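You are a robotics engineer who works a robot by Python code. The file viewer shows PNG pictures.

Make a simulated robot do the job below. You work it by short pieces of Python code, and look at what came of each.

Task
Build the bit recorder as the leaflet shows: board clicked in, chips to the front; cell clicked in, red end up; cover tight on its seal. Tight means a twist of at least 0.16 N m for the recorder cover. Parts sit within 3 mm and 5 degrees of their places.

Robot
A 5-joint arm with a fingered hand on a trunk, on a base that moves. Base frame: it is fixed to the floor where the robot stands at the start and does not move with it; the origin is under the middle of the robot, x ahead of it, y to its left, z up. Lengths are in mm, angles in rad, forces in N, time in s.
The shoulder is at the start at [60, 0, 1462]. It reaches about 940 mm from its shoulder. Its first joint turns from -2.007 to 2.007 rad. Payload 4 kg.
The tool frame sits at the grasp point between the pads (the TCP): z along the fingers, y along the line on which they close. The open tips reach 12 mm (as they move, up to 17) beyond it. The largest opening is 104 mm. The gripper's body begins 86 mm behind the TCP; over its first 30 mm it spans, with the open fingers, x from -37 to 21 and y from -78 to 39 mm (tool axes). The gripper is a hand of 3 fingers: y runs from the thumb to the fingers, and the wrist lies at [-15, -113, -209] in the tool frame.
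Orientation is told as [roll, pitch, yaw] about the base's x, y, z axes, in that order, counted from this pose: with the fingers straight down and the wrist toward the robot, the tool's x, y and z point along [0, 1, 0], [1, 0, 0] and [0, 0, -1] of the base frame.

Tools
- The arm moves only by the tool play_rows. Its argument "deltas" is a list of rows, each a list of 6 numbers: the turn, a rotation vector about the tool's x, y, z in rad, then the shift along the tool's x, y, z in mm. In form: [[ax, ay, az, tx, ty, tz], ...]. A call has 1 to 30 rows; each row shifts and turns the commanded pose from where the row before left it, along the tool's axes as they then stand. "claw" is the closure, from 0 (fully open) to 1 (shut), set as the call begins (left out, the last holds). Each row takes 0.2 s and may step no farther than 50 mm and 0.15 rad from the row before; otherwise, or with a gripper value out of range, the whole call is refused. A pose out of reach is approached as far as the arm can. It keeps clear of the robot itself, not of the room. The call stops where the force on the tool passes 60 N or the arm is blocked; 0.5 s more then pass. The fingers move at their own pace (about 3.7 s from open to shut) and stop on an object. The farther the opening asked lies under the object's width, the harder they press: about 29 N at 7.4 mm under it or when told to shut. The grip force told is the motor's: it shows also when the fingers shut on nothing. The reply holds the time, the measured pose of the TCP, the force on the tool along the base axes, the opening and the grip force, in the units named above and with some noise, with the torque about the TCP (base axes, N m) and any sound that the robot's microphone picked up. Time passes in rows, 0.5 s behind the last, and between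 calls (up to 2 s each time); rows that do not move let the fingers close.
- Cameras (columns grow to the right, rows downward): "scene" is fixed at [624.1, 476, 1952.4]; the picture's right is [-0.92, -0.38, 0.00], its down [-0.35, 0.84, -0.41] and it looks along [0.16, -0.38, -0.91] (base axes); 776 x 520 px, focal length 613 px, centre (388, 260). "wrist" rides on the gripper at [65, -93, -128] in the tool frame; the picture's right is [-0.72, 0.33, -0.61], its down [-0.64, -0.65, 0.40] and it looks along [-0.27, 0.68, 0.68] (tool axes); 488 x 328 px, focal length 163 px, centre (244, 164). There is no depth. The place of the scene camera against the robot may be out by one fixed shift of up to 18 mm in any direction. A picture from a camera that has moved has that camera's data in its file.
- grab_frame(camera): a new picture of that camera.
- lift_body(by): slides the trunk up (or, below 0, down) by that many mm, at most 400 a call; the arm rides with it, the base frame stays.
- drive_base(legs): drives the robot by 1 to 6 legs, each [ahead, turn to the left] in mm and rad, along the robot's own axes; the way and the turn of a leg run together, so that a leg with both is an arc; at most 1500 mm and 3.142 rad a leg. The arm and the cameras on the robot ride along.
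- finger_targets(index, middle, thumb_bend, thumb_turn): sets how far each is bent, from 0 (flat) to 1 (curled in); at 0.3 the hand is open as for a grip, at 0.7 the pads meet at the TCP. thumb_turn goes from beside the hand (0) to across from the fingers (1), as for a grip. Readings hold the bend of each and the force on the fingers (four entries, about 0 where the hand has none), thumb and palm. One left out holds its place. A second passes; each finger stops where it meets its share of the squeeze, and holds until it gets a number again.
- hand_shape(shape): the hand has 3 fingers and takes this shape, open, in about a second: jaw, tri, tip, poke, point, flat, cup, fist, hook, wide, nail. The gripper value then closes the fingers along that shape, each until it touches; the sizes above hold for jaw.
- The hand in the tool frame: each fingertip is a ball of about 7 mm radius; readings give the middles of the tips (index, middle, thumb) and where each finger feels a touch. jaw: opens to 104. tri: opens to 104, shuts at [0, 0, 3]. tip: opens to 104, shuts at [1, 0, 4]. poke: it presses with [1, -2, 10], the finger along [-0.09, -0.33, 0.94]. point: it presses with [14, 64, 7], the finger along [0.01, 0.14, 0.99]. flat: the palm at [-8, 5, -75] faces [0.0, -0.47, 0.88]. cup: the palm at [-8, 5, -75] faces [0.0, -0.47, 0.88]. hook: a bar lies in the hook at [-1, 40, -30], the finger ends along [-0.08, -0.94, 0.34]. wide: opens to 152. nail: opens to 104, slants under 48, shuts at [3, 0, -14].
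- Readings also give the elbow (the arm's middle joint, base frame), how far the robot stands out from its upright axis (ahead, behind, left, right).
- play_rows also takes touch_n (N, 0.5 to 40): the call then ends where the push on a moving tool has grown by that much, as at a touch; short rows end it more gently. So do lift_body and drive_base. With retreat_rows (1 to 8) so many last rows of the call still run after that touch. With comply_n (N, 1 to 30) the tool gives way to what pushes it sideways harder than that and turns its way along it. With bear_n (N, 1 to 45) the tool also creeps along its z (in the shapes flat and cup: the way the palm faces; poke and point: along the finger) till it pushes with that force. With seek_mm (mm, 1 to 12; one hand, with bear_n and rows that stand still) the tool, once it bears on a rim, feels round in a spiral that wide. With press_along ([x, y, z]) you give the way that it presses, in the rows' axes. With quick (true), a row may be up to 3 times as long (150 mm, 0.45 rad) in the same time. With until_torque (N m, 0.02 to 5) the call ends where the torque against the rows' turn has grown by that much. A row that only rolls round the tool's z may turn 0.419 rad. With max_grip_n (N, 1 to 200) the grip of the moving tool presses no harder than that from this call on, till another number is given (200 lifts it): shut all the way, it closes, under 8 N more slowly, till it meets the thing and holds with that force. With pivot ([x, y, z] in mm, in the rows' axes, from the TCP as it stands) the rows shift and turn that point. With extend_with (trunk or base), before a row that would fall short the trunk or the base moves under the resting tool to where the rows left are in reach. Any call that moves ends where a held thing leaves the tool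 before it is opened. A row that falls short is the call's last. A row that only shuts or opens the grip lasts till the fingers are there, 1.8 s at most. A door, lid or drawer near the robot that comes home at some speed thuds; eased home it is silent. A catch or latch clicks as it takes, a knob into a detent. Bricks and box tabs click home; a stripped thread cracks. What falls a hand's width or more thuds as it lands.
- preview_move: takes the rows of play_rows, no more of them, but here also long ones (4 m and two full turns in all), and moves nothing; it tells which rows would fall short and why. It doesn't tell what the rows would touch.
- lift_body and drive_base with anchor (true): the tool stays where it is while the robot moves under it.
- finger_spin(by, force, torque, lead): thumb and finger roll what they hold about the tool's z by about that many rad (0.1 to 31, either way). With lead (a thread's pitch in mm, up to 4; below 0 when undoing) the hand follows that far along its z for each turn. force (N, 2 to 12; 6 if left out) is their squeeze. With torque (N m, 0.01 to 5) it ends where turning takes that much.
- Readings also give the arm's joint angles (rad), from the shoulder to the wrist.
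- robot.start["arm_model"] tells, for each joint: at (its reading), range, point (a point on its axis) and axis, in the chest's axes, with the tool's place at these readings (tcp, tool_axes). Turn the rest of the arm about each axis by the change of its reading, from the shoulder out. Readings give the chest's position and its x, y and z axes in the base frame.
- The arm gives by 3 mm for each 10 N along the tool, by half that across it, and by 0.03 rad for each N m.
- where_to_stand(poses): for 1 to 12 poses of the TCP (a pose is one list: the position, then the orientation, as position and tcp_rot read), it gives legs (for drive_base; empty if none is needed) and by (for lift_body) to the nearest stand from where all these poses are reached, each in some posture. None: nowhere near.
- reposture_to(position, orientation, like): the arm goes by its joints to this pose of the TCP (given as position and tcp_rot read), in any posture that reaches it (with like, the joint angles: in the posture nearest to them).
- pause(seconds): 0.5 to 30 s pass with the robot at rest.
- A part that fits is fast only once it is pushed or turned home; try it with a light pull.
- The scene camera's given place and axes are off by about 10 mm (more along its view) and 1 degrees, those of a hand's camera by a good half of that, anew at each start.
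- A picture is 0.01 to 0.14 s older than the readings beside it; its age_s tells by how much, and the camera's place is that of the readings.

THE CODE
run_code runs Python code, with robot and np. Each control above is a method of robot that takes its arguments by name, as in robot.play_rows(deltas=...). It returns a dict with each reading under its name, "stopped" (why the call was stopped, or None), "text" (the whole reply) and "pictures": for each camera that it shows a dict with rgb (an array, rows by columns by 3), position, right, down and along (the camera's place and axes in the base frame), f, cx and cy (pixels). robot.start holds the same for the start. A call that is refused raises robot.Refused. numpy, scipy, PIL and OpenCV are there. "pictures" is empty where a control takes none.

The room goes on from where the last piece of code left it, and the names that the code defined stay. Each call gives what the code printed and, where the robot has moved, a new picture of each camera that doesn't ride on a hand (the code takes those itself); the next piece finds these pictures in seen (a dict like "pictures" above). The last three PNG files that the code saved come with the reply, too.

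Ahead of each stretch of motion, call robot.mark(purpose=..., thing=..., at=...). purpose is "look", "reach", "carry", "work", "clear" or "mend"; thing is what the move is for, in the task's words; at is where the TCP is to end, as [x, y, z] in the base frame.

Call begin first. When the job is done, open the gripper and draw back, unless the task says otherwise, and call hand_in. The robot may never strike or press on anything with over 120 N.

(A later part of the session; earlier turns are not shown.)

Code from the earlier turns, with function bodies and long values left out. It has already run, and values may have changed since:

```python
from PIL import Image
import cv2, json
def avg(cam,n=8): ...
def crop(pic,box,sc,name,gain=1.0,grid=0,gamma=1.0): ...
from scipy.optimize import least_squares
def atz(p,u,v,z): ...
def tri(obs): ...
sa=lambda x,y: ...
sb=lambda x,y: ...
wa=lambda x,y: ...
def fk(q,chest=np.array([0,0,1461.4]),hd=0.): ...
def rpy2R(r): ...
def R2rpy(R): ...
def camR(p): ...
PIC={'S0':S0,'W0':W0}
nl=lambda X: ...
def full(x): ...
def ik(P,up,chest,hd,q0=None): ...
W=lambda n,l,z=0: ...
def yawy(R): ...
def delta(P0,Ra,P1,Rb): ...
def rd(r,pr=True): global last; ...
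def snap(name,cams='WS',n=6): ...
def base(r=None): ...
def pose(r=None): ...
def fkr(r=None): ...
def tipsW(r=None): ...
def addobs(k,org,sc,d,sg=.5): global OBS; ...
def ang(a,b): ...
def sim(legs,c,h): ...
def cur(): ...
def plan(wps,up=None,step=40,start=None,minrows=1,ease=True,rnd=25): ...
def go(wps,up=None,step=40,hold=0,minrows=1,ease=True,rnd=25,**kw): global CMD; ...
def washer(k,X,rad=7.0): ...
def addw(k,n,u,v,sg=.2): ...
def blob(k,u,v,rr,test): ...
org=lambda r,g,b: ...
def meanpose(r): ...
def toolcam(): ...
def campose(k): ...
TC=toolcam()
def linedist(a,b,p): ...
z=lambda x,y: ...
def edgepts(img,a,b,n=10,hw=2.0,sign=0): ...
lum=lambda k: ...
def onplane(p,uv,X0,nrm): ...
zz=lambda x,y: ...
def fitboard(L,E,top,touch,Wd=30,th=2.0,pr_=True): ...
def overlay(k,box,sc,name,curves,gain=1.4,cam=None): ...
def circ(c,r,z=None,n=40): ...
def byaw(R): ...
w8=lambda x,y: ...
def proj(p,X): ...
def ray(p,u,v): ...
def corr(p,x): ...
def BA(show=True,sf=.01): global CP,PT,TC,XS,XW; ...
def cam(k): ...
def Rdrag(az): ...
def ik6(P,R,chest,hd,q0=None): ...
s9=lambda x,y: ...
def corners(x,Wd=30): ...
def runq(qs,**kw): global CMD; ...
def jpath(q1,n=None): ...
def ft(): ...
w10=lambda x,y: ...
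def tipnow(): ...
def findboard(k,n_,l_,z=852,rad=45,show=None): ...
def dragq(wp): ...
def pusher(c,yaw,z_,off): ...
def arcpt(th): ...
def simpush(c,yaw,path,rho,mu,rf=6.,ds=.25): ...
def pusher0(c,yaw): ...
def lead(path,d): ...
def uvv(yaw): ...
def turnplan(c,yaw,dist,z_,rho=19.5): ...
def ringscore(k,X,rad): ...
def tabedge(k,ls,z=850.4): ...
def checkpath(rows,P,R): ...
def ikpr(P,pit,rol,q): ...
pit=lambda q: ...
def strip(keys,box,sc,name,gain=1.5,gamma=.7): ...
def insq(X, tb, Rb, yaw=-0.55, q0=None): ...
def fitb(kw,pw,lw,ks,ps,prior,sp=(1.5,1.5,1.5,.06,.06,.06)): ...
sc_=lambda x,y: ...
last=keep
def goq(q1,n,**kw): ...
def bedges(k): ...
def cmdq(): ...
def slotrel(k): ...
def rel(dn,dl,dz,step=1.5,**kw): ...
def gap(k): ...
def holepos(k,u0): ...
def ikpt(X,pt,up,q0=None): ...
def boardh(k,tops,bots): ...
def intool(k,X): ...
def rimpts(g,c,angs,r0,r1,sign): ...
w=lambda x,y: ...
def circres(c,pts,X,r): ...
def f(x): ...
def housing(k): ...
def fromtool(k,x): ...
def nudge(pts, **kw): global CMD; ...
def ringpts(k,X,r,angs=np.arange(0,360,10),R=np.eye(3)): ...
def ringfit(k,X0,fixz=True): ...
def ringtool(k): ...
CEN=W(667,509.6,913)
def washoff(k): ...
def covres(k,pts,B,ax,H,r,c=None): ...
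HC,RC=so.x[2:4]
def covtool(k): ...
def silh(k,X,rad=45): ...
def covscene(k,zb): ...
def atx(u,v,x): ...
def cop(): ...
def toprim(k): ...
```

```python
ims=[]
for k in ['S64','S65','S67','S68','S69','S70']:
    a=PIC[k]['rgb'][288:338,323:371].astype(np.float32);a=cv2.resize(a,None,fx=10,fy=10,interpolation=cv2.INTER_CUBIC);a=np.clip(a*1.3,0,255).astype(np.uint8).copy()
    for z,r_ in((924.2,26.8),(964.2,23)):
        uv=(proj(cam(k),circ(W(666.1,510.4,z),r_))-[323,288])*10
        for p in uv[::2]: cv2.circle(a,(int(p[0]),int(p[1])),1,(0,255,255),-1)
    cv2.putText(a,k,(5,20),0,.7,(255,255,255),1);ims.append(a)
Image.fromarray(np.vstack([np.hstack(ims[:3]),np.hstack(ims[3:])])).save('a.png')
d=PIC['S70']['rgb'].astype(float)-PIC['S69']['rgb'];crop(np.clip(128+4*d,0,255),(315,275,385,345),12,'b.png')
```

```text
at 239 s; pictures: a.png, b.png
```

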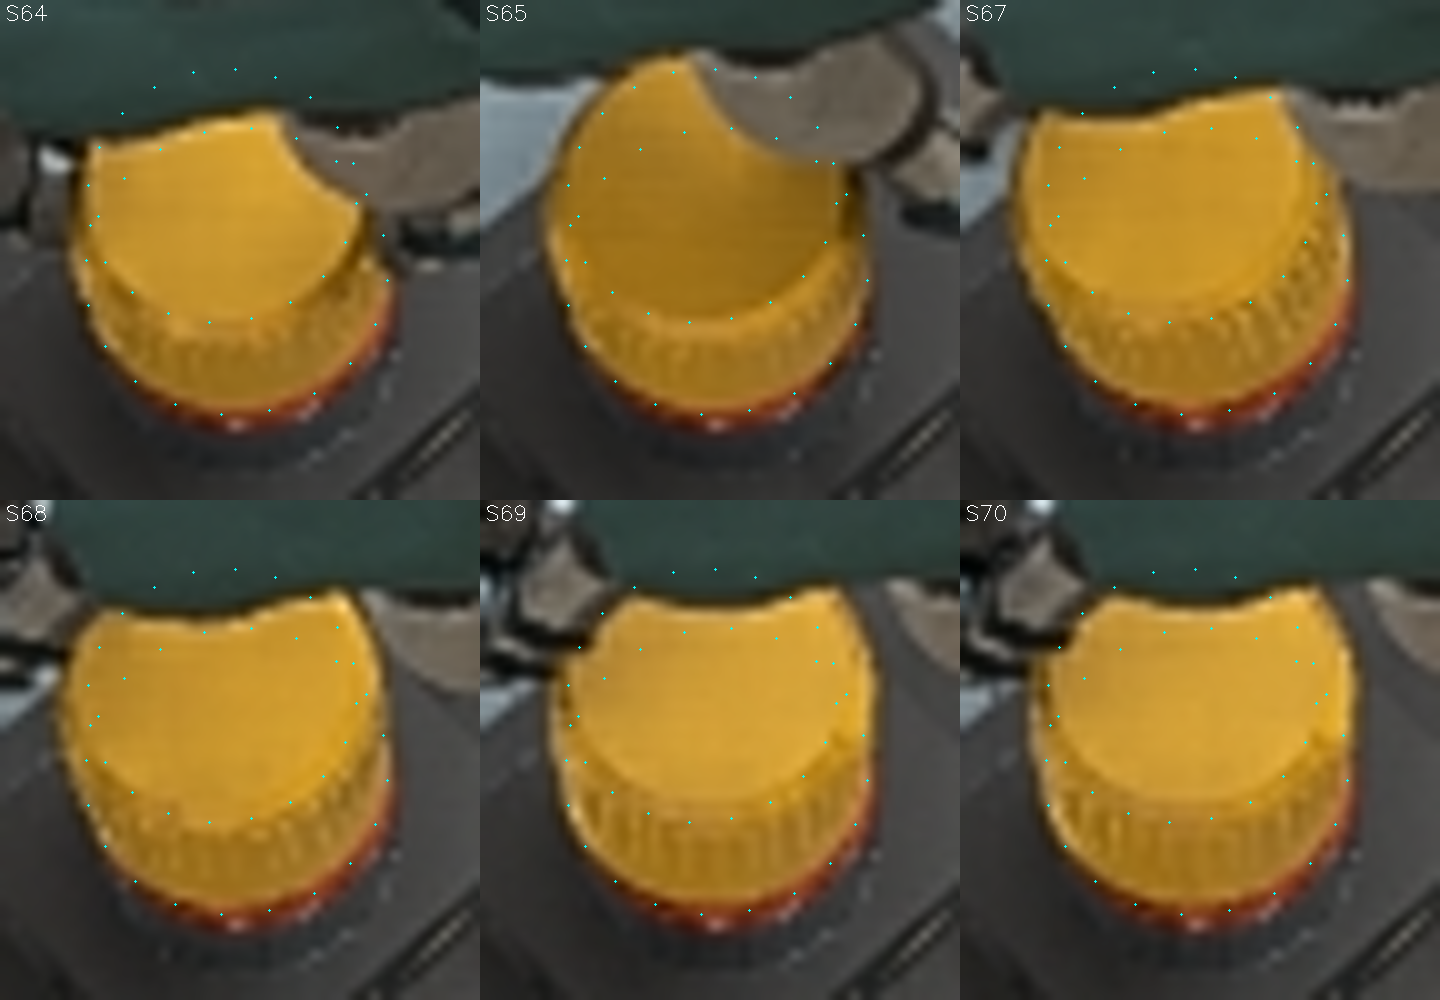

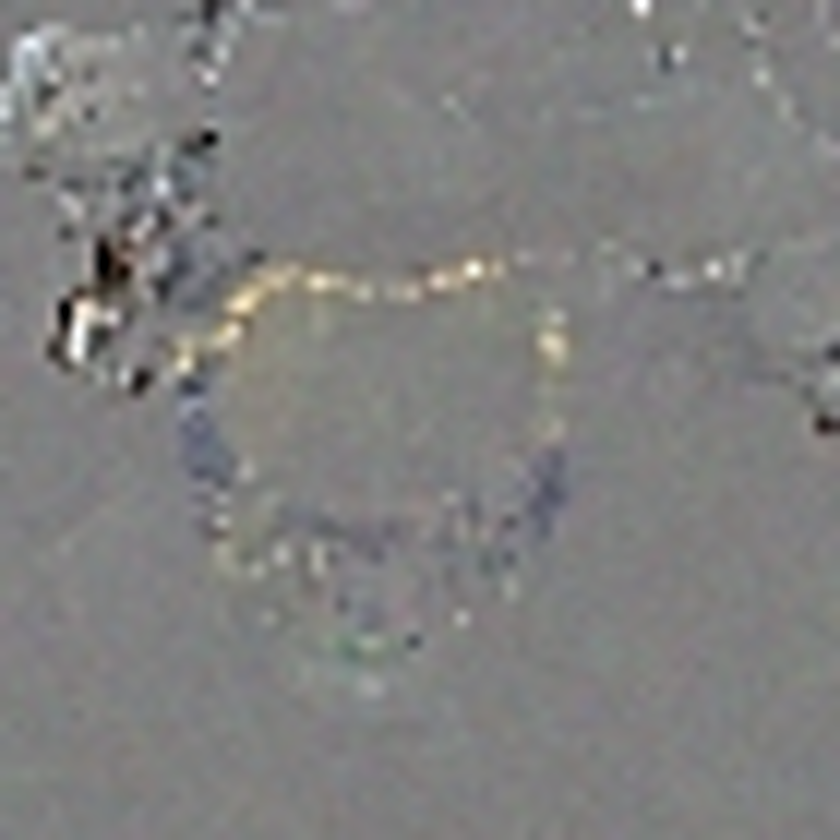

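```python
def show(k):
    a=PIC['S'+k]['rgb'][268:348,303:383].astype(np.float32);a=cv2.resize(a,None,fx=9,fy=9,interpolation=cv2.INTER_CUBIC);a=np.clip(a*1.3,0,255).astype(np.uint8).copy()
    for z,r_ in((924.2,26.8),(964.2,23)):
        uv=(proj(cam('S'+k),circ(W(666.1,510.4,z),r_))-[303,268])*9
        for p in uv: cv2.circle(a,(int(p[0]),int(p[1])),1,(0,255,255),-1)
    b=PIC['W'+k]['rgb'][116:260,166:310].astype(np.float32);b=np.clip(cv2.resize(b,None,fx=5,fy=5,interpolation=cv2.INTER_CUBIC)*1.4,0,255).astype(np.uint8)
    Image.fromarray(np.hstack([a,b])).save('a.png')
robot.mark(purpose='mend',thing='cover',at=W(657,498,963).tolist())
r=nudge([(.6,2,0)]*4);ft();cop()
r=rd(robot.finger_targets(middle=0.46));ft();cop();print(r['text'])
snap('71',n=2);show('71')
```

```text
t 240.8 stop None P [802.4 187.5 963.7] nl [656.8 497.7 963.7] rot [-0.007, -0.001, 0.227] F [-13.4, -7.0, 16.1] M [-0.35, 0.03, -0.09] w 89.0 gf 0.0
  extra {'touch': [None, [-6.9, 39.8, 5.6], None], "joints allow a turn about the tool's z of": [0.0, 0.0]}
[[6.0, 57.2, 2.3], [-11.2, 39.7, -1.7], [0.0, -60.4, 1.1]] [0.31, 0.47, 0.34, 0.97] lev [ 36.26   22.535 -35.471] hz [ 44.298  32.729 -48.9  ] ff [0.1, 678.2, 0.0, 0.0, 0.0, 0.0] [array([698.8, 536.9, 961.4]), array([695.2, 512.6, 965.5]), array([608.5, 461.3, 962.5])]
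on cover F [  9.4  11.8 -16.1] M [ 72.8 329.7  96.8] CoP [20.5 -4.5 -0. ]
 touch r 27.008332047721865 ang 12.183656585987388 h 33.7 couple tool [ 667.064 -201.417 -167.852]
t 242.4 stop None P [808.2 190.1 958. ] nl [661.  502.4 958. ] rot [-0.001, -0.008, 0.223] F [2.7, -7.0, 4.2] M [-0.12, -0.07, -0.11] w 101.6 gf 58.9
  extra {'mean force': [-2.07, -6.87, 9.69], 'touch': [None, [-7.4, 33.5, -1.0], None]}
[[6.0, 57.2, 2.3], [-10.1, 36.2, -8.3], [0.0, -60.4, 1.1]] [0.31, 0.53, 0.34, 0.97] lev [ 36.26   15.158 -35.471] hz [ 44.298  33.906 -48.9  ] ff [0.0, 116.8, 0.1, 0.0, 0.1, 0.0] [array([703.2, 541.4, 956.2]), array([696. , 515.9, 966.6]), array([612.6, 466.2, 956.4])]
on cover F [-0.9  7.1 -9.7] M [-79.7  31.2  65.1] CoP [ 3.2  8.2 -0. ]
 touch r 26.705991837039118 ang 13.203665859691103 h 34.8 couple tool [ 287.185  -67.77  -126.065]
time_s: 242.4
position: [808.2, 190.1, 958.0]
tcp_rot: [-0.001, -0.008, 0.223]
contact_force: [2.7, -7.0, 4.2]
mean force: [-2.07, -6.87, 9.69]
moment: [-0.12, -0.07, -0.11]
gripper_width: 101.6
gripper_force: 58.9
shape: fingers
bend: [0.31, 0.53, 0.34, 0.97]
finger forces: [0.0, 116.8, 0.1, 0.0, 0.1, 0.0]
fingertips: [[6.0, 57.2, 2.3], [-10.1, 36.2, -8.3], [0.0, -60.4, 1.1]]
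touch: [-, [-7.4, 33.5, -1.0], -]
joint angles: [1.021, 0.834, 0.0, 1.258, 0.0, 0.398, -0.005]
elbow: [379.4, 77.3, 1310.2]
trunk travel left (down, up): [-624.0, 366.0]
robot x, y, heading: [89.1, -35.9, 1.245]
stands out: [492.0, 286.0, 326.0, 678.0]
chest position: [91.9, -37.6, 1109.7]
chest axes: [[0.325, 0.9457, 0.0009], [-0.9457, 0.325, 0.0002], [-0.0001, -0.0009, 1.0]]
at 242 s; pictures: scene, a.png
```

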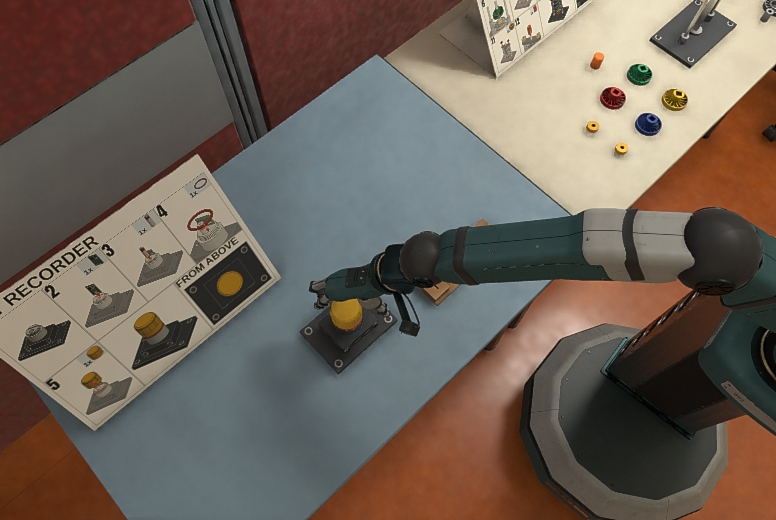

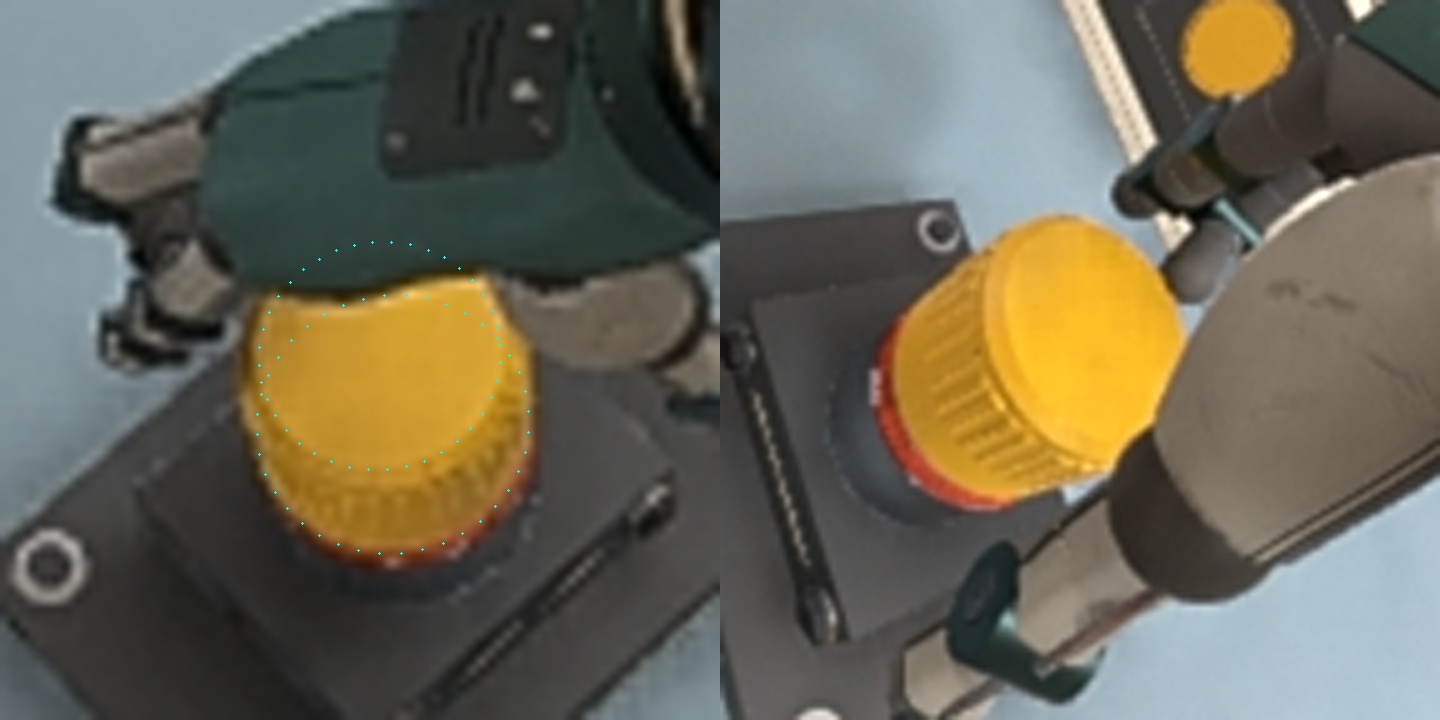

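```python
r=rd(robot.finger_targets(middle=0.56));ft();cop()
```

```text
t 243.3 stop None P [808.  190.5 958.5] nl [660.7 502.7 958.5] rot [-0.001, -0.008, 0.223] F [4.6, -4.9, 4.4] M [-0.06, -0.05, -0.08] w 101.6 gf 48.2
  extra {'mean force': [4.07, -6.07, 4.89], 'touch': [None, [-8.1, 32.6, -1.6], None]}
[[6.0, 57.2, 2.3], [-11.4, 34.4, -7.6], [0.0, -60.4, 1.1]] [0.31, 0.54, 0.34, 0.97] lev [ 36.26   14.633 -35.471] hz [ 44.298  32.047 -48.9  ] ff [0.1, 97.0, 0.0, 0.0, 0.0, 0.0] [array([702.9, 541.7, 956.7]), array([695. , 514.1, 966.4]), array([612.3, 466.5, 956.9])]
on cover F [-6.2  3.9 -4.9] M [ -60.  -167.9   10.3] CoP [-34.3  12.3  -0. ]
 touch r 25.849177936638526 ang 11.83157917874052 h 35.9 couple tool [ 118.823  -41.747 -121.415]
at 243 s; pictures: scene
```

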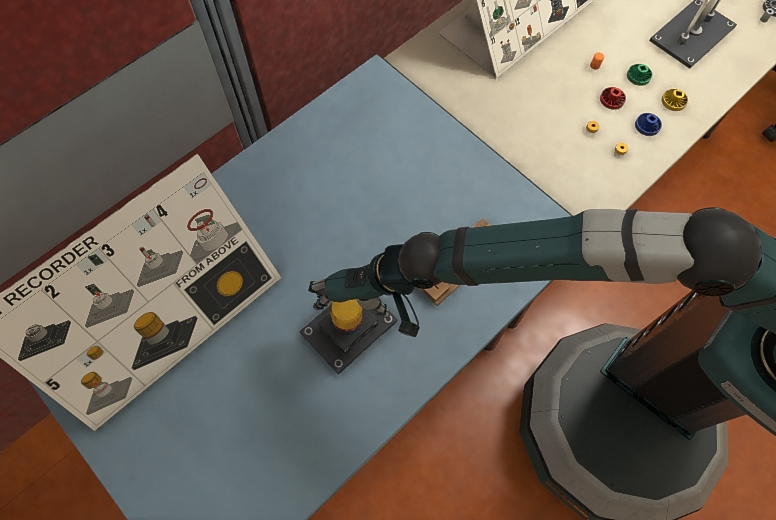

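```python
robot.mark(purpose='mend',thing='cover',at=W(661.5,487,956.5).tolist())
r=nudge([(1.2,-1.5,-.7)]*2+[(0.15,-2,0)]*2+[(-.1,-2,0)]*2+[(-.45,-2,0)]*3+[(0,0,0)]*2);ft();cop()
snap('72',n=2);show('72')
```

```text
t 246.0 stop None P [802.9 177.7 957.1] nl [661.2 488.9 957.1] rot [-0.002, -0.013, 0.206] F [1.4, 0.6, 4.5] M [0.02, -0.16, 0.01] w 101.6 gf 13.0
  extra {'mean force': [3.11, 2.24, 5.99], 'touch': [None, [-7.2, 33.8, -3.7], None], "joints allow a turn about the tool's z of": [0.0, 0.0]}
[[6.0, 57.2, 2.3], [-11.2, 37.5, -11.2], [0.0, -60.4, 1.1]] [0.31, 0.52, 0.34, 0.97] lev [ 36.26   13.624 -35.471] hz [ 44.298  36.689 -48.9  ] ff [0.1, 25.9, 0.0, 0.1, 0.0, 0.0] [array([704.1, 527.2, 955.5]), array([698. , 501.7, 968.8]), array([612.2, 453.6, 955.2])]
on cover F [-1.9 -3.3 -6. ] M [153.3  44.6 -34.6] CoP [  7.4 -25.6  -0. ]
 touch r 27.568278872646367 ang -16.00249182573351 h 36.8 couple tool [27.037 35.515 68.135]
at 246 s; pictures: scene, a.png
```

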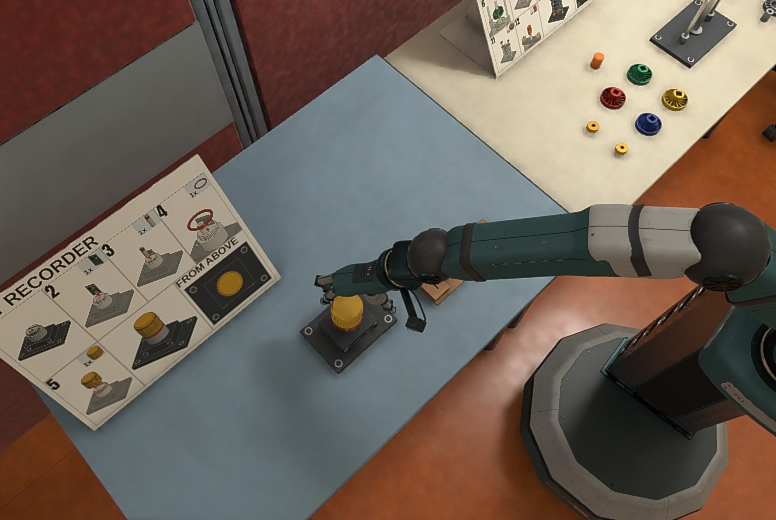

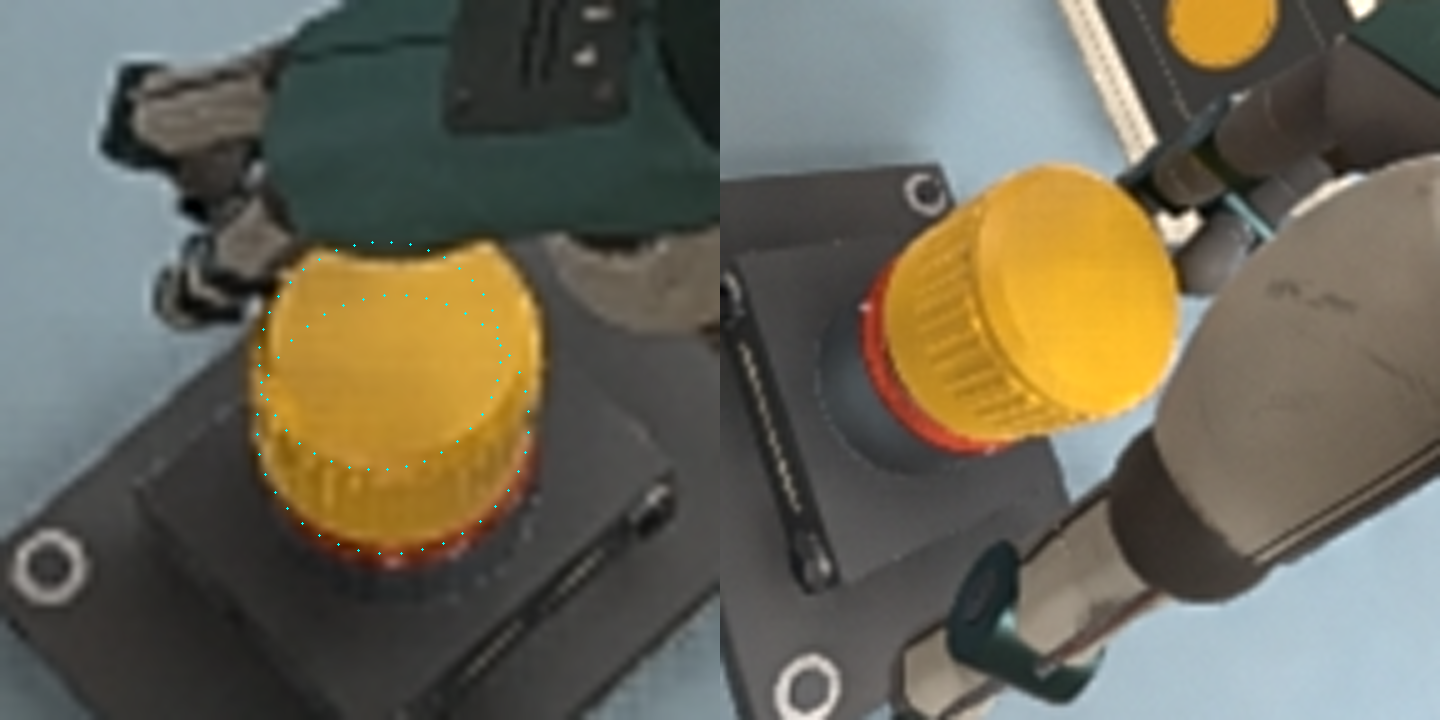

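```python
robot.mark(purpose='mend',thing='cover',at=W(669,490,956.5).tolist())
r=nudge([(1.3,.5,0.2)]*6+[(0,0,0)]*2,touch_n=12);ft();cop()
snap('73',n=2);show('73')
```

```text
t 247.7 stop None P [807.2 178.3 955.5] nl [664.9 491.2 955.5] rot [-0.003, -0.003, 0.208] F [-0.9, 0.6, 0.5] M [-0.01, 0.0, 0.03] w 101.6 gf 12.6
  extra {'mean force': [-0.55, 0.8, 1.14], 'touch': [None, [-5.8, 31.9, -4.1], None], "joints allow a turn about the tool's z of": [0.0, 0.0]}
[[6.0, 57.2, 2.3], [-11.0, 35.0, -10.4], [0.0, -60.4, 1.1]] [0.31, 0.54, 0.34, 0.97] lev [ 36.26   12.758 -35.471] hz [ 44.298  34.211 -48.9  ] ff [0.0, 24.7, 0.0, 0.0, 0.1, 0.0] [array([707.7, 529.6, 953.4]), array([699.6, 502.8, 966. ]), array([616. , 455.8, 954.2])]
on cover F [ 0.8 -0.5 -1.1] M [ 46.7  28.1 -13.4] CoP [ 24.7 -41.   -0. ]
 touch r 28.282149847562863 ang -10.594765712337136 h 35.2 couple tool [39.977  0.601 -3.695]
at 248 s; pictures: scene, a.png
```

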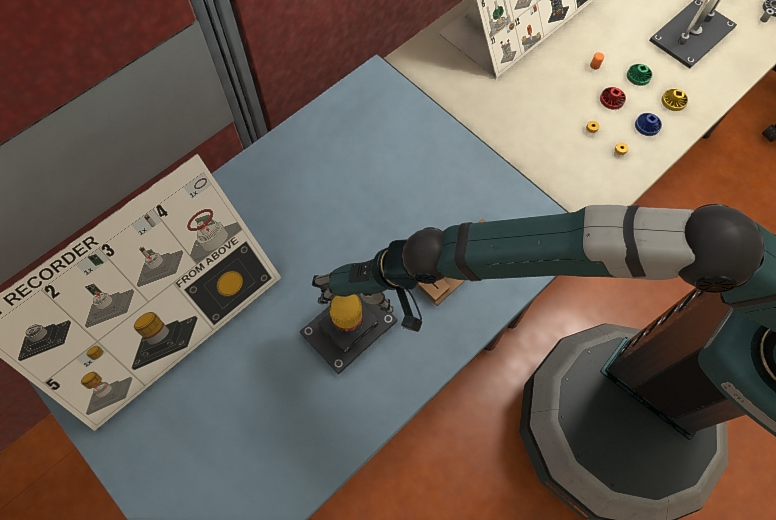

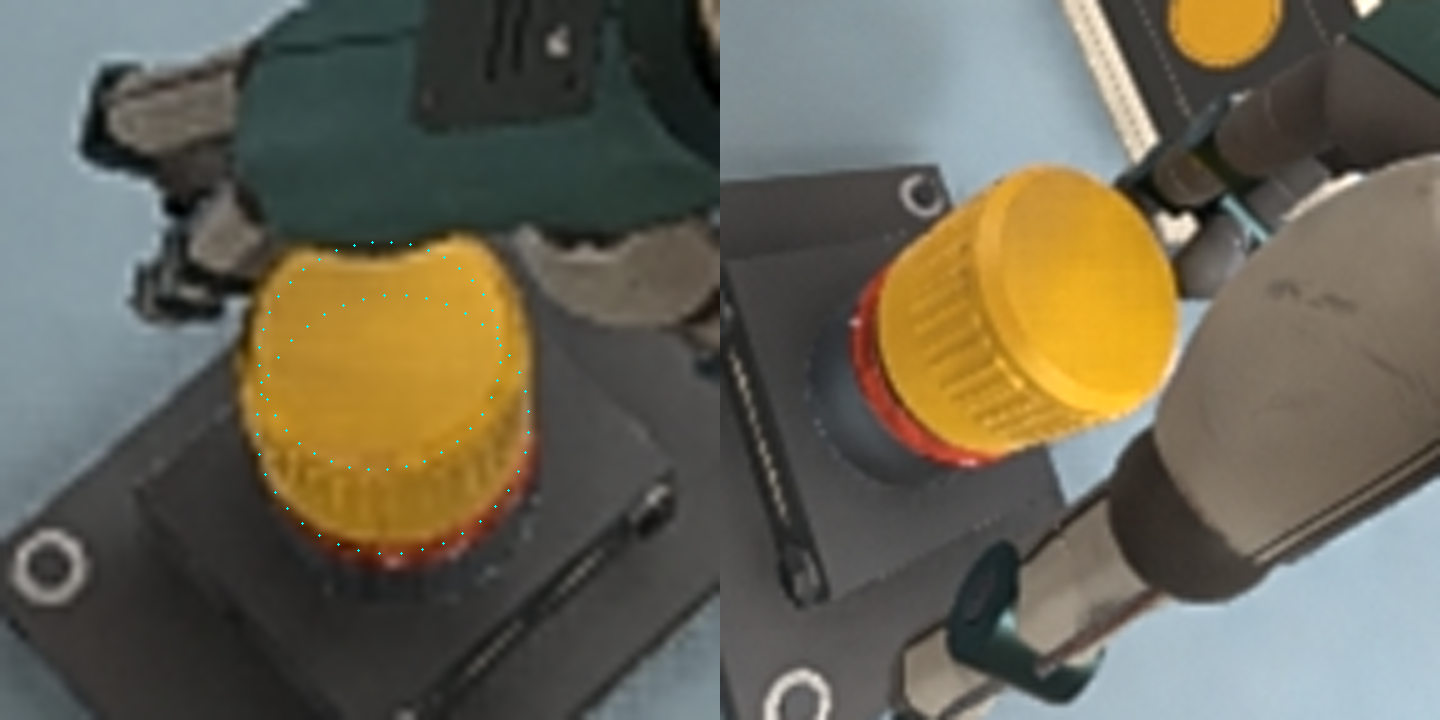

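```python
robot.mark(purpose='mend',thing='cover',at=W(663,494,955.5).tolist())
r=nudge([(-.9,1.3,0)]*3);ft();cop()
r=rd(robot.finger_targets(index=0.41,thumb_bend=0.63));ft();cop()
snap('74',n=2);show('74')
```

```text
t 248.6 stop None P [808.2 182.  953.9] nl [664.3 495.  953.9] rot [0.002, -0.002, 0.205] F [-0.4, -2.0, -1.0] M [-0.01, 0.04, -0.09] w 101.6 gf 13.2
  extra {'touch': [None, [-7.5, 30.8, -4.9], None], "joints allow a turn about the tool's z of": [0.0, 0.0]}
[[6.0, 57.2, 2.3], [-11.0, 35.0, -10.4], [0.0, -60.4, 1.1]] [0.31, 0.55, 0.34, 0.97] lev [ 36.26   12.758 -35.471] hz [ 44.298  34.211 -48.9  ] ff [0.0, 26.5, 0.0, 0.1, 0.1, 0.0] [array([707.2, 533.3, 951.7]), array([699.1, 506.5, 964.3]), array([615.3, 459.7, 952.7])]
on cover F [-0.4  2.   1. ] M [-48.5 -43.6  79.1] CoP [ 43.6 -48.5   0. ]
 touch r 27.62263564542674 ang -7.279382691645489 h 34.3 couple tool [ 14.307 -18.493  26.209]
t 249.9 stop None P [808.1 182.1 953.9] nl [664.2 495.  953.9] rot [0.002, -0.002, 0.205] F [0.4, -3.3, -2.2] M [0.0, 0.04, -0.09] w 72.2 gf 15.8
  extra {'mean force': [0.08, -2.67, -0.32], 'touch': [None, [-7.3, 31.0, -4.8], None]}
[[6.6, 54.2, 3.8], [-11.0, 35.0, -10.4], [4.2, -34.0, 4.8]] [0.33, 0.55, 0.42, 0.97] lev [ 35.652  12.758 -16.628] hz [ 40.999  34.211 -30.042] ff [0.0, 31.4, 0.0, 0.0, 0.1, 0.0] [array([704.3, 532.1, 950.2]), array([699. , 506.5, 964.3]), array([634.1, 478.6, 949. ])]
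on cover F [-1.2  2.4  0.3] M [-59.4 -69.9  67.1] CoP [ 218.6 -185.6    0. ]
 touch r 27.486905973572217 ang -6.685481536317144 h 34.2 couple tool [31.49  -6.957  5.132]
at 250 s; pictures: scene, a.png
```

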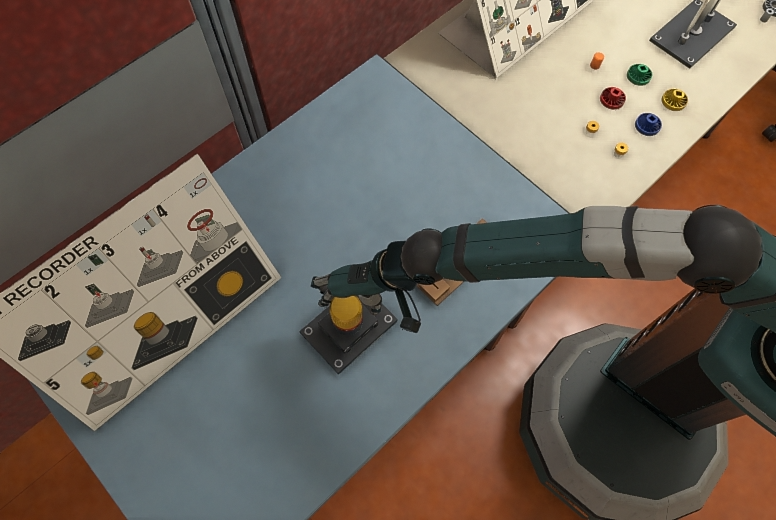

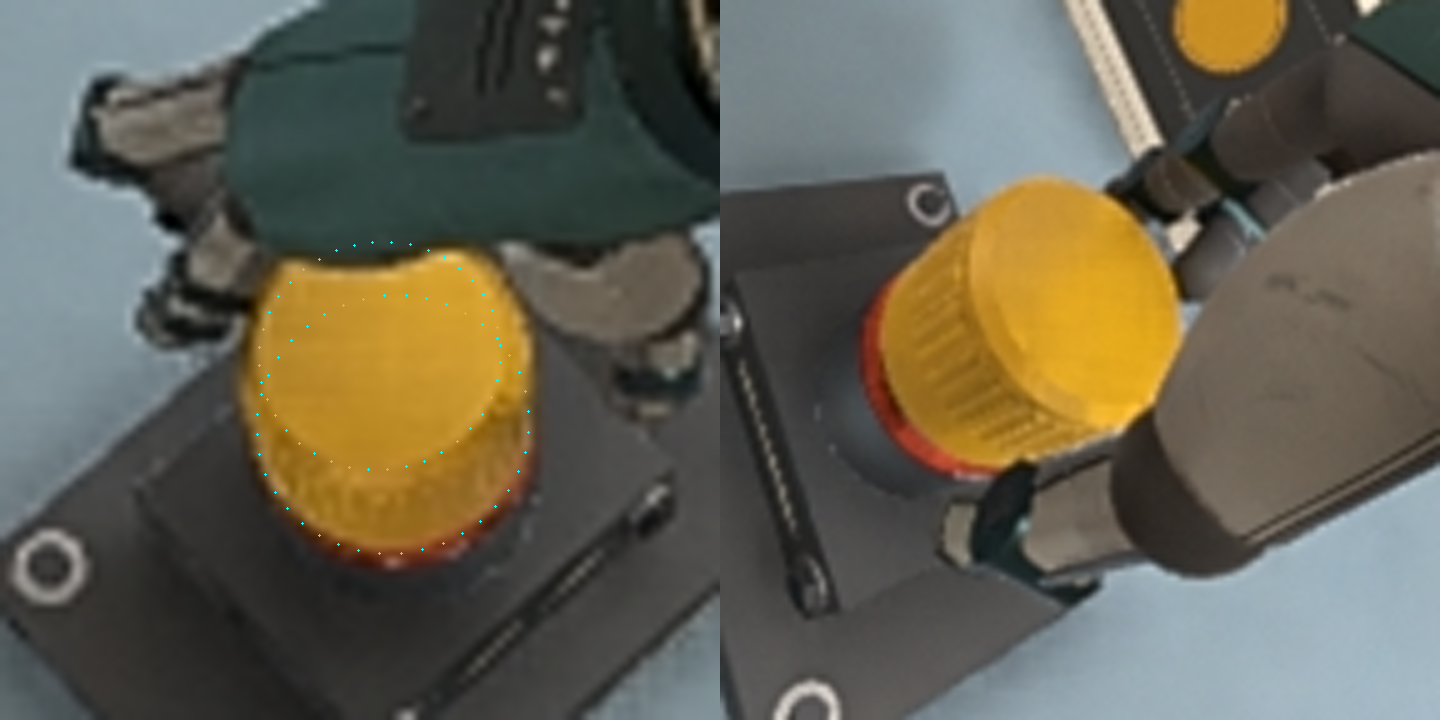

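```python
r=rd(robot.pause(seconds=0.8));ft();cop()
snap('75',n=2);show('75')
```

```text
t 250.7 stop None P [808.2 182.2 953.9] nl [664.2 495.2 953.9] rot [0.002, -0.002, 0.205] F [0.3, -1.8, 0.0] M [0.05, 0.06, -0.04] w 59.7 gf 15.7
  extra {'mean force': [0.17, -2.39, -0.32], 'touch': [None, [-7.1, 31.3, -5.5], [7.3, -15.3, 4.4]]}
[[6.6, 54.2, 3.8], [-11.0, 35.0, -10.4], [4.4, -20.4, 3.8]] [0.33, 0.55, 0.63, 0.98] lev [35.652 12.758 -9.242] hz [ 40.999  34.211 -18.579] ff [0.0, 30.5, 0.1, 0.0, 1.0, 0.0] [array([704.4, 532.2, 950.2]), array([699. , 506.7, 964.3]), array([645.1, 486.8, 950.1])]
on cover F [-1.1  2.1  0.3] M [ -88.3 -107.6   18.4] CoP [ 336.3 -276.     0. ]
 touch r 27.632227561309637 ang -5.607431960691768 h 34.9 couple tool [ 40.402  45.79  -36.401]
at 251 s; pictures: scene, a.png
```

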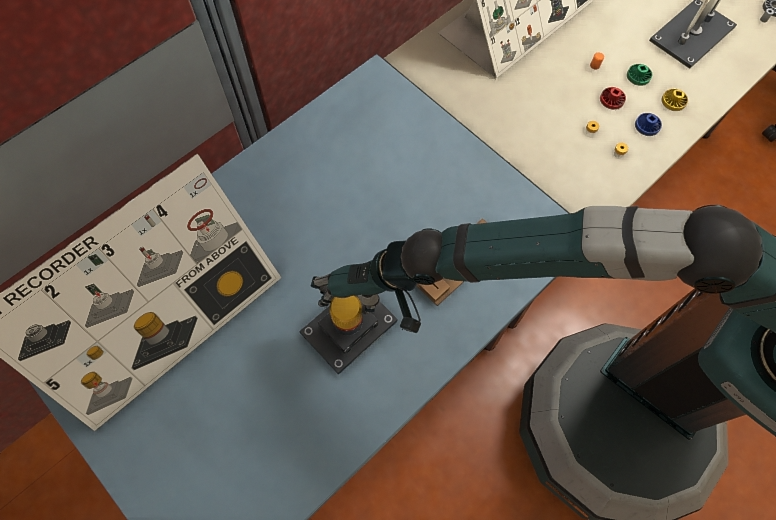

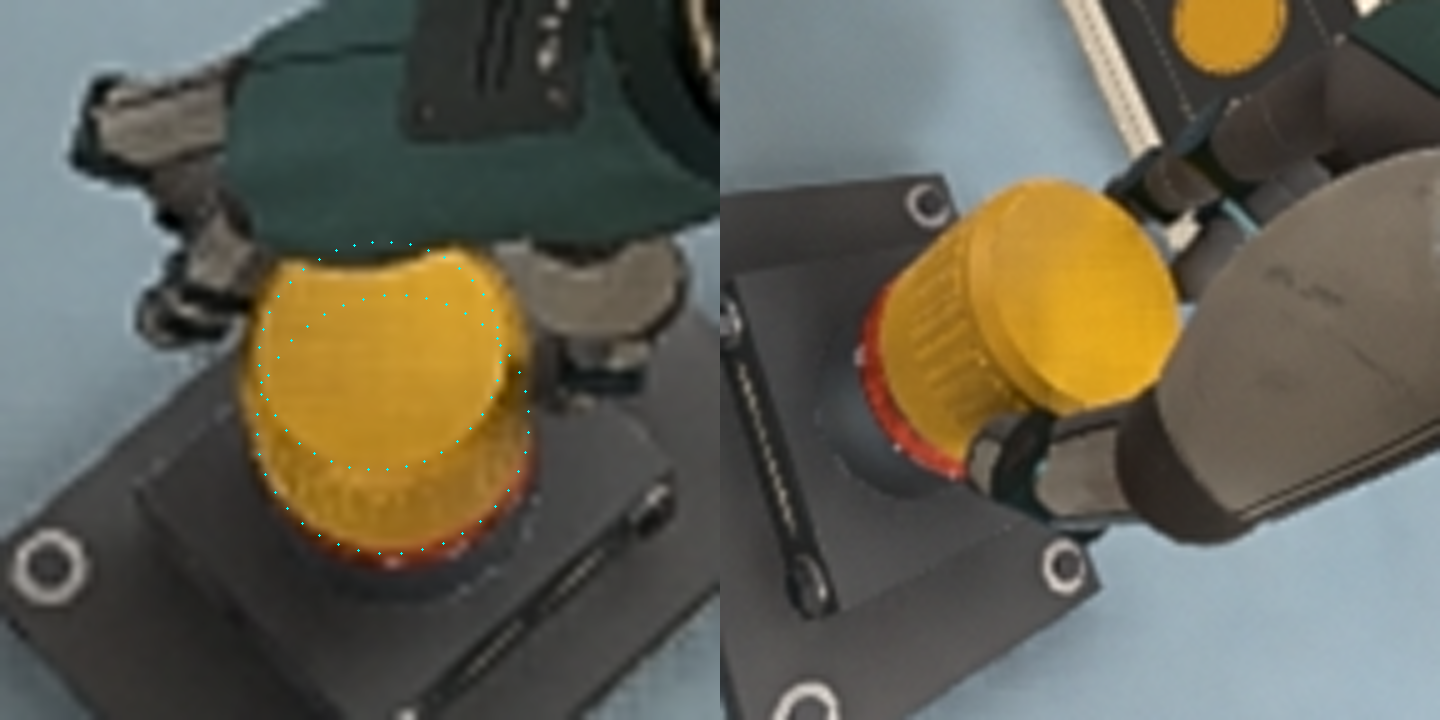

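```python
r=rd(robot.finger_targets(index=0.44));ft();print(last.get('touch'))
```

```text
t 252.0 stop None P [806.8 182.4 954.6] nl [662.9 494.8 954.6] rot [0.002, 0.0, 0.205] F [-3.1, -4.0, -0.3] M [0.03, 0.05, -0.04] w 58.2 gf 19.3
  extra {'mean force': [-0.38, -3.25, -0.33], 'touch': [None, [-7.1, 31.9, -5.0], [6.0, -12.6, 2.9]]}
[[6.6, 54.2, 3.8], [-10.2, 36.3, -11.6], [4.4, -19.2, 3.1]] [0.33, 0.54, 0.53, 0.99] lev [35.652 12.582 -9.079] hz [ 40.999  35.972 -17.199] ff [0.0, 33.6, 0.0, 0.1, 4.4, 0.0] [array([703. , 531.8, 950.8]), array([698.3, 507.7, 966.2]), array([644.7, 487.1, 951.5])]
[None, [-7.1, 31.9, -5.0], [6.0, -12.6, 2.9]]
at 252 s; pictures: scene
```

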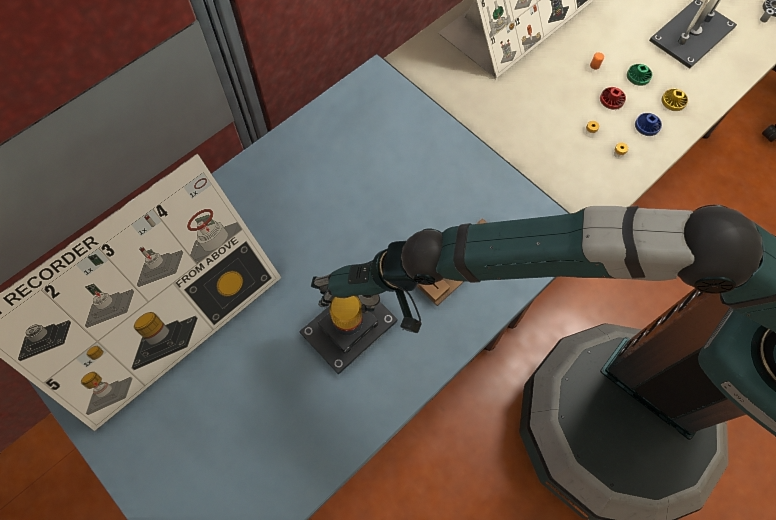

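```python
snap('76',n=3);show('76')
def topc(k):
    # centre of the cover's top from its outline in the scene picture, bottom fixed on the neck
    p=silh(k,np.r_[CEN[:2],945]);p=p[p[:,1]>303]
    def un(x): ax=np.array([x[0],x[1],1]);ax/=np.linalg.norm(ax);return W(666.1,510.4,924.2+22*np.hypot(*x)),ax
    so=least_squares(lambda x:covres(k,p,*un(x),HC,RC)/.3,[.001,.001],loss='soft_l1');print(k,round(so.cost,1),'tilt deg',nl(np.degrees(np.r_[so.x,0])))
for k in ['64','65','67','68','69','71','72','73','74','75','76']: topc('S'+k)
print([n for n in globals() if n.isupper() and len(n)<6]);print({k:nl(v) for k,v in PT.items()})
```

```text
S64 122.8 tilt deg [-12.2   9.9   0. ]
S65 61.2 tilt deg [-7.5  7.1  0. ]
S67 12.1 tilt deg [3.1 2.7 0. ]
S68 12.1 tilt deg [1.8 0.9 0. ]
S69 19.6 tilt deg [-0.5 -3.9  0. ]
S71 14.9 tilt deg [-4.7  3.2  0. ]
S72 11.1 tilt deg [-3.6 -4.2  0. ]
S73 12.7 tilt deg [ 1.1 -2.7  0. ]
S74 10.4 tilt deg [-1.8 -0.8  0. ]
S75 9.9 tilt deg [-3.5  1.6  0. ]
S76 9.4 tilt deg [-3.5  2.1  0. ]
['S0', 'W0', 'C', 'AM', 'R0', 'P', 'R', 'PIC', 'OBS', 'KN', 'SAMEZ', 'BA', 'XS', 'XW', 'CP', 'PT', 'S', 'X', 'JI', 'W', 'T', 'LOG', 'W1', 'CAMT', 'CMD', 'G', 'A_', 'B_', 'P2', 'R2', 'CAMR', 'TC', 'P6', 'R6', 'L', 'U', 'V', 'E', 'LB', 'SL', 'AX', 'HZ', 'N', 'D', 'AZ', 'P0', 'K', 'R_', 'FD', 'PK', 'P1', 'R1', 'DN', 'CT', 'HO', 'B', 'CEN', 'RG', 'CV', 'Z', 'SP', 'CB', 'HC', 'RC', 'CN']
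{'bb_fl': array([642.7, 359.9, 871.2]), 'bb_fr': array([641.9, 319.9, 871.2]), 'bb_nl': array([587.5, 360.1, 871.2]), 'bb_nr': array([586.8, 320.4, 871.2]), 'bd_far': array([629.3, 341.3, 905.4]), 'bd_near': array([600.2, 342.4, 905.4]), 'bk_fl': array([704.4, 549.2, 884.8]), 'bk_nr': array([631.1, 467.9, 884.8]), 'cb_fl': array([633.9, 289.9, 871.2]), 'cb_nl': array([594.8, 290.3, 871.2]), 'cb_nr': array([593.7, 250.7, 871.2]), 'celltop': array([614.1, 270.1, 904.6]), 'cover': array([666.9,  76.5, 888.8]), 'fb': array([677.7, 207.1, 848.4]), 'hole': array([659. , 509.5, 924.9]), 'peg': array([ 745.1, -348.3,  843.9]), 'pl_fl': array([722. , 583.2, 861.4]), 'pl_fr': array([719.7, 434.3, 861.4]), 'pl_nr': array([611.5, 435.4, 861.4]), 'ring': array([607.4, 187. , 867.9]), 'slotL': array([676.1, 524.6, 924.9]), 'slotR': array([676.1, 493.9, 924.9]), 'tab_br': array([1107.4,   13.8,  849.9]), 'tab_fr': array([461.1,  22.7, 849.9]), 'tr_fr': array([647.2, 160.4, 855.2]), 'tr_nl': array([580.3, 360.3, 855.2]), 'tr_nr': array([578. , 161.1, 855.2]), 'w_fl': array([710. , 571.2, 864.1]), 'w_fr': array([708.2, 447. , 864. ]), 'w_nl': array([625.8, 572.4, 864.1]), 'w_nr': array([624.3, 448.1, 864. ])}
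at 252 s; pictures: a.png
```

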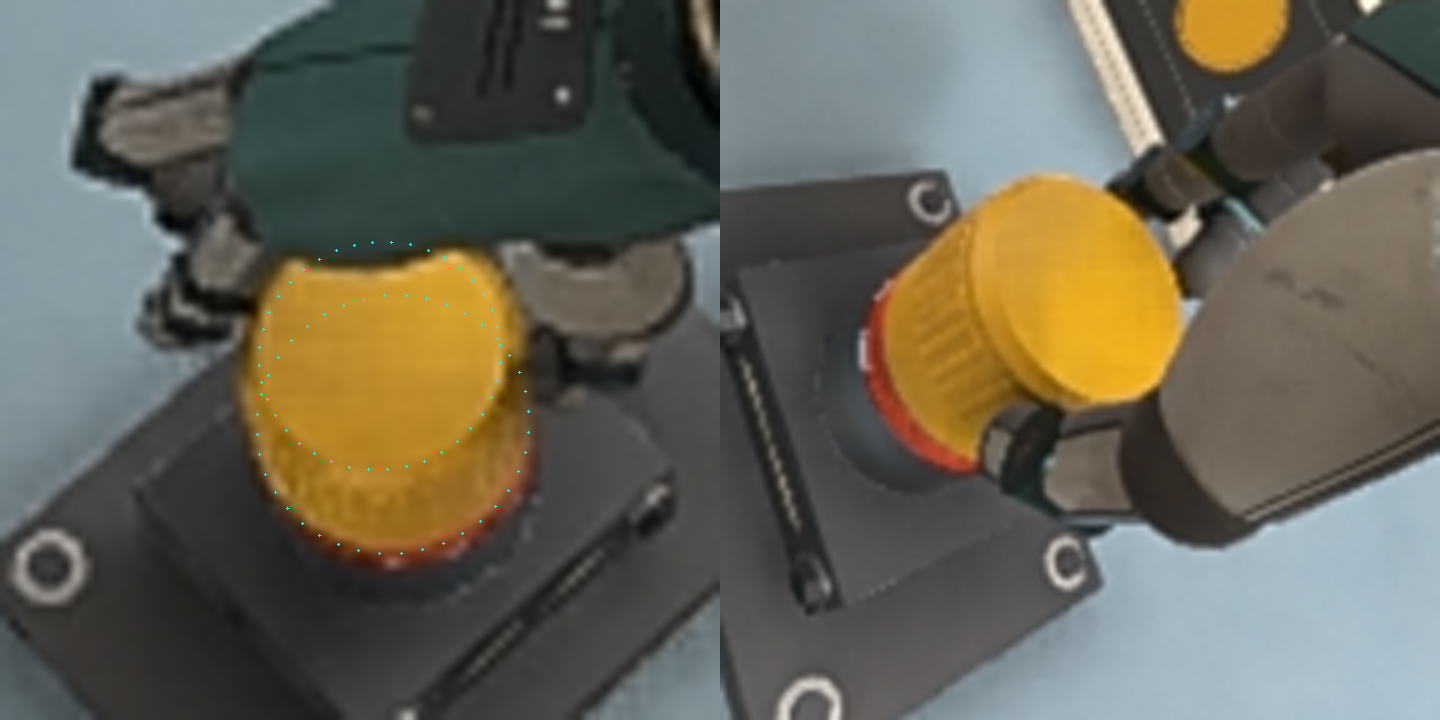

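```python
robot.mark(purpose='mend',thing='cover',at=W(672,486,954).tolist())
r=rd(robot.finger_targets(index=0.3,thumb_bend=0.35));ft();cop()
r=nudge([(0,-2,0)]*3+[(1.0,-1.4,0)]*2+[(1.7,-.7,0)]*4+[(0,0,0)]*2,touch_n=15);ft();cop()
snap('77',n=2);show('77')
```

```text
t 253.3 stop None P [808.6 183.5 954.7] nl [664.1 496.5 954.7] rot [0.002, 0.0, 0.205] F [-0.5, -2.0, -1.7] M [0.01, 0.05, -0.07] w 82.0 gf 15.9
  extra {'mean force': [-0.48, -2.76, -0.4], 'touch': [None, [-8.6, 31.0, -5.4], None]}
[[6.2, 59.4, 2.4], [-12.1, 35.6, -12.1], [1.2, -38.5, 6.7]] [0.3, 0.55, 0.35, 0.99] lev [ 37.664  11.762 -17.819] hz [ 45.995  35.713 -34.78 ] ff [0.0, 31.6, 0.0, 0.1, 0.0, 0.0] [array([708.6, 536.3, 952.3]), array([700. , 507.5, 966.8]), array([632.1, 475. , 948. ])]
on cover F [-0.7  2.7  0.4] M [-76.4 -69.5  54.4] CoP [ 173.8 -191.     0. ]
 touch r 28.040149785619903 ang -5.7309252088651705 h 35.6 couple tool [ 40.11    2.505 -19.544]
t 255.7 stop None P [811.2 168.1 956. ] nl [672.7 483.5 956. ] rot [-0.001, -0.002, 0.19] F [0.2, 1.1, 0.1] M [-0.02, 0.02, 0.03] w 96.7 gf 0.1
  extra {'mean force': [-0.18, 0.16, -0.03], "joints allow a turn about the tool's z of": [0.0, 0.0]}
[[6.2, 59.4, 2.4], [-10.1, 35.0, -13.1], [-1.4, -53.4, 2.7]] [0.3, 0.55, 0.36, 0.99] lev [ 37.664  10.602 -29.98 ] hz [ 45.995  35.836 -44.272] ff [0.1, 0.1, 0.1, 0.0, 0.0, 0.1] [array([717.9, 522.6, 953.7]), array([707.2, 495.2, 969.2]), array([629.7, 451.8, 953.2])]
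on cover F [ 0.2 -0.1  0. ] M [ 27.9  -3.1 -24.3] CoP [103.3 929.9   0. ]
at 256 s; pictures: scene, a.png
```

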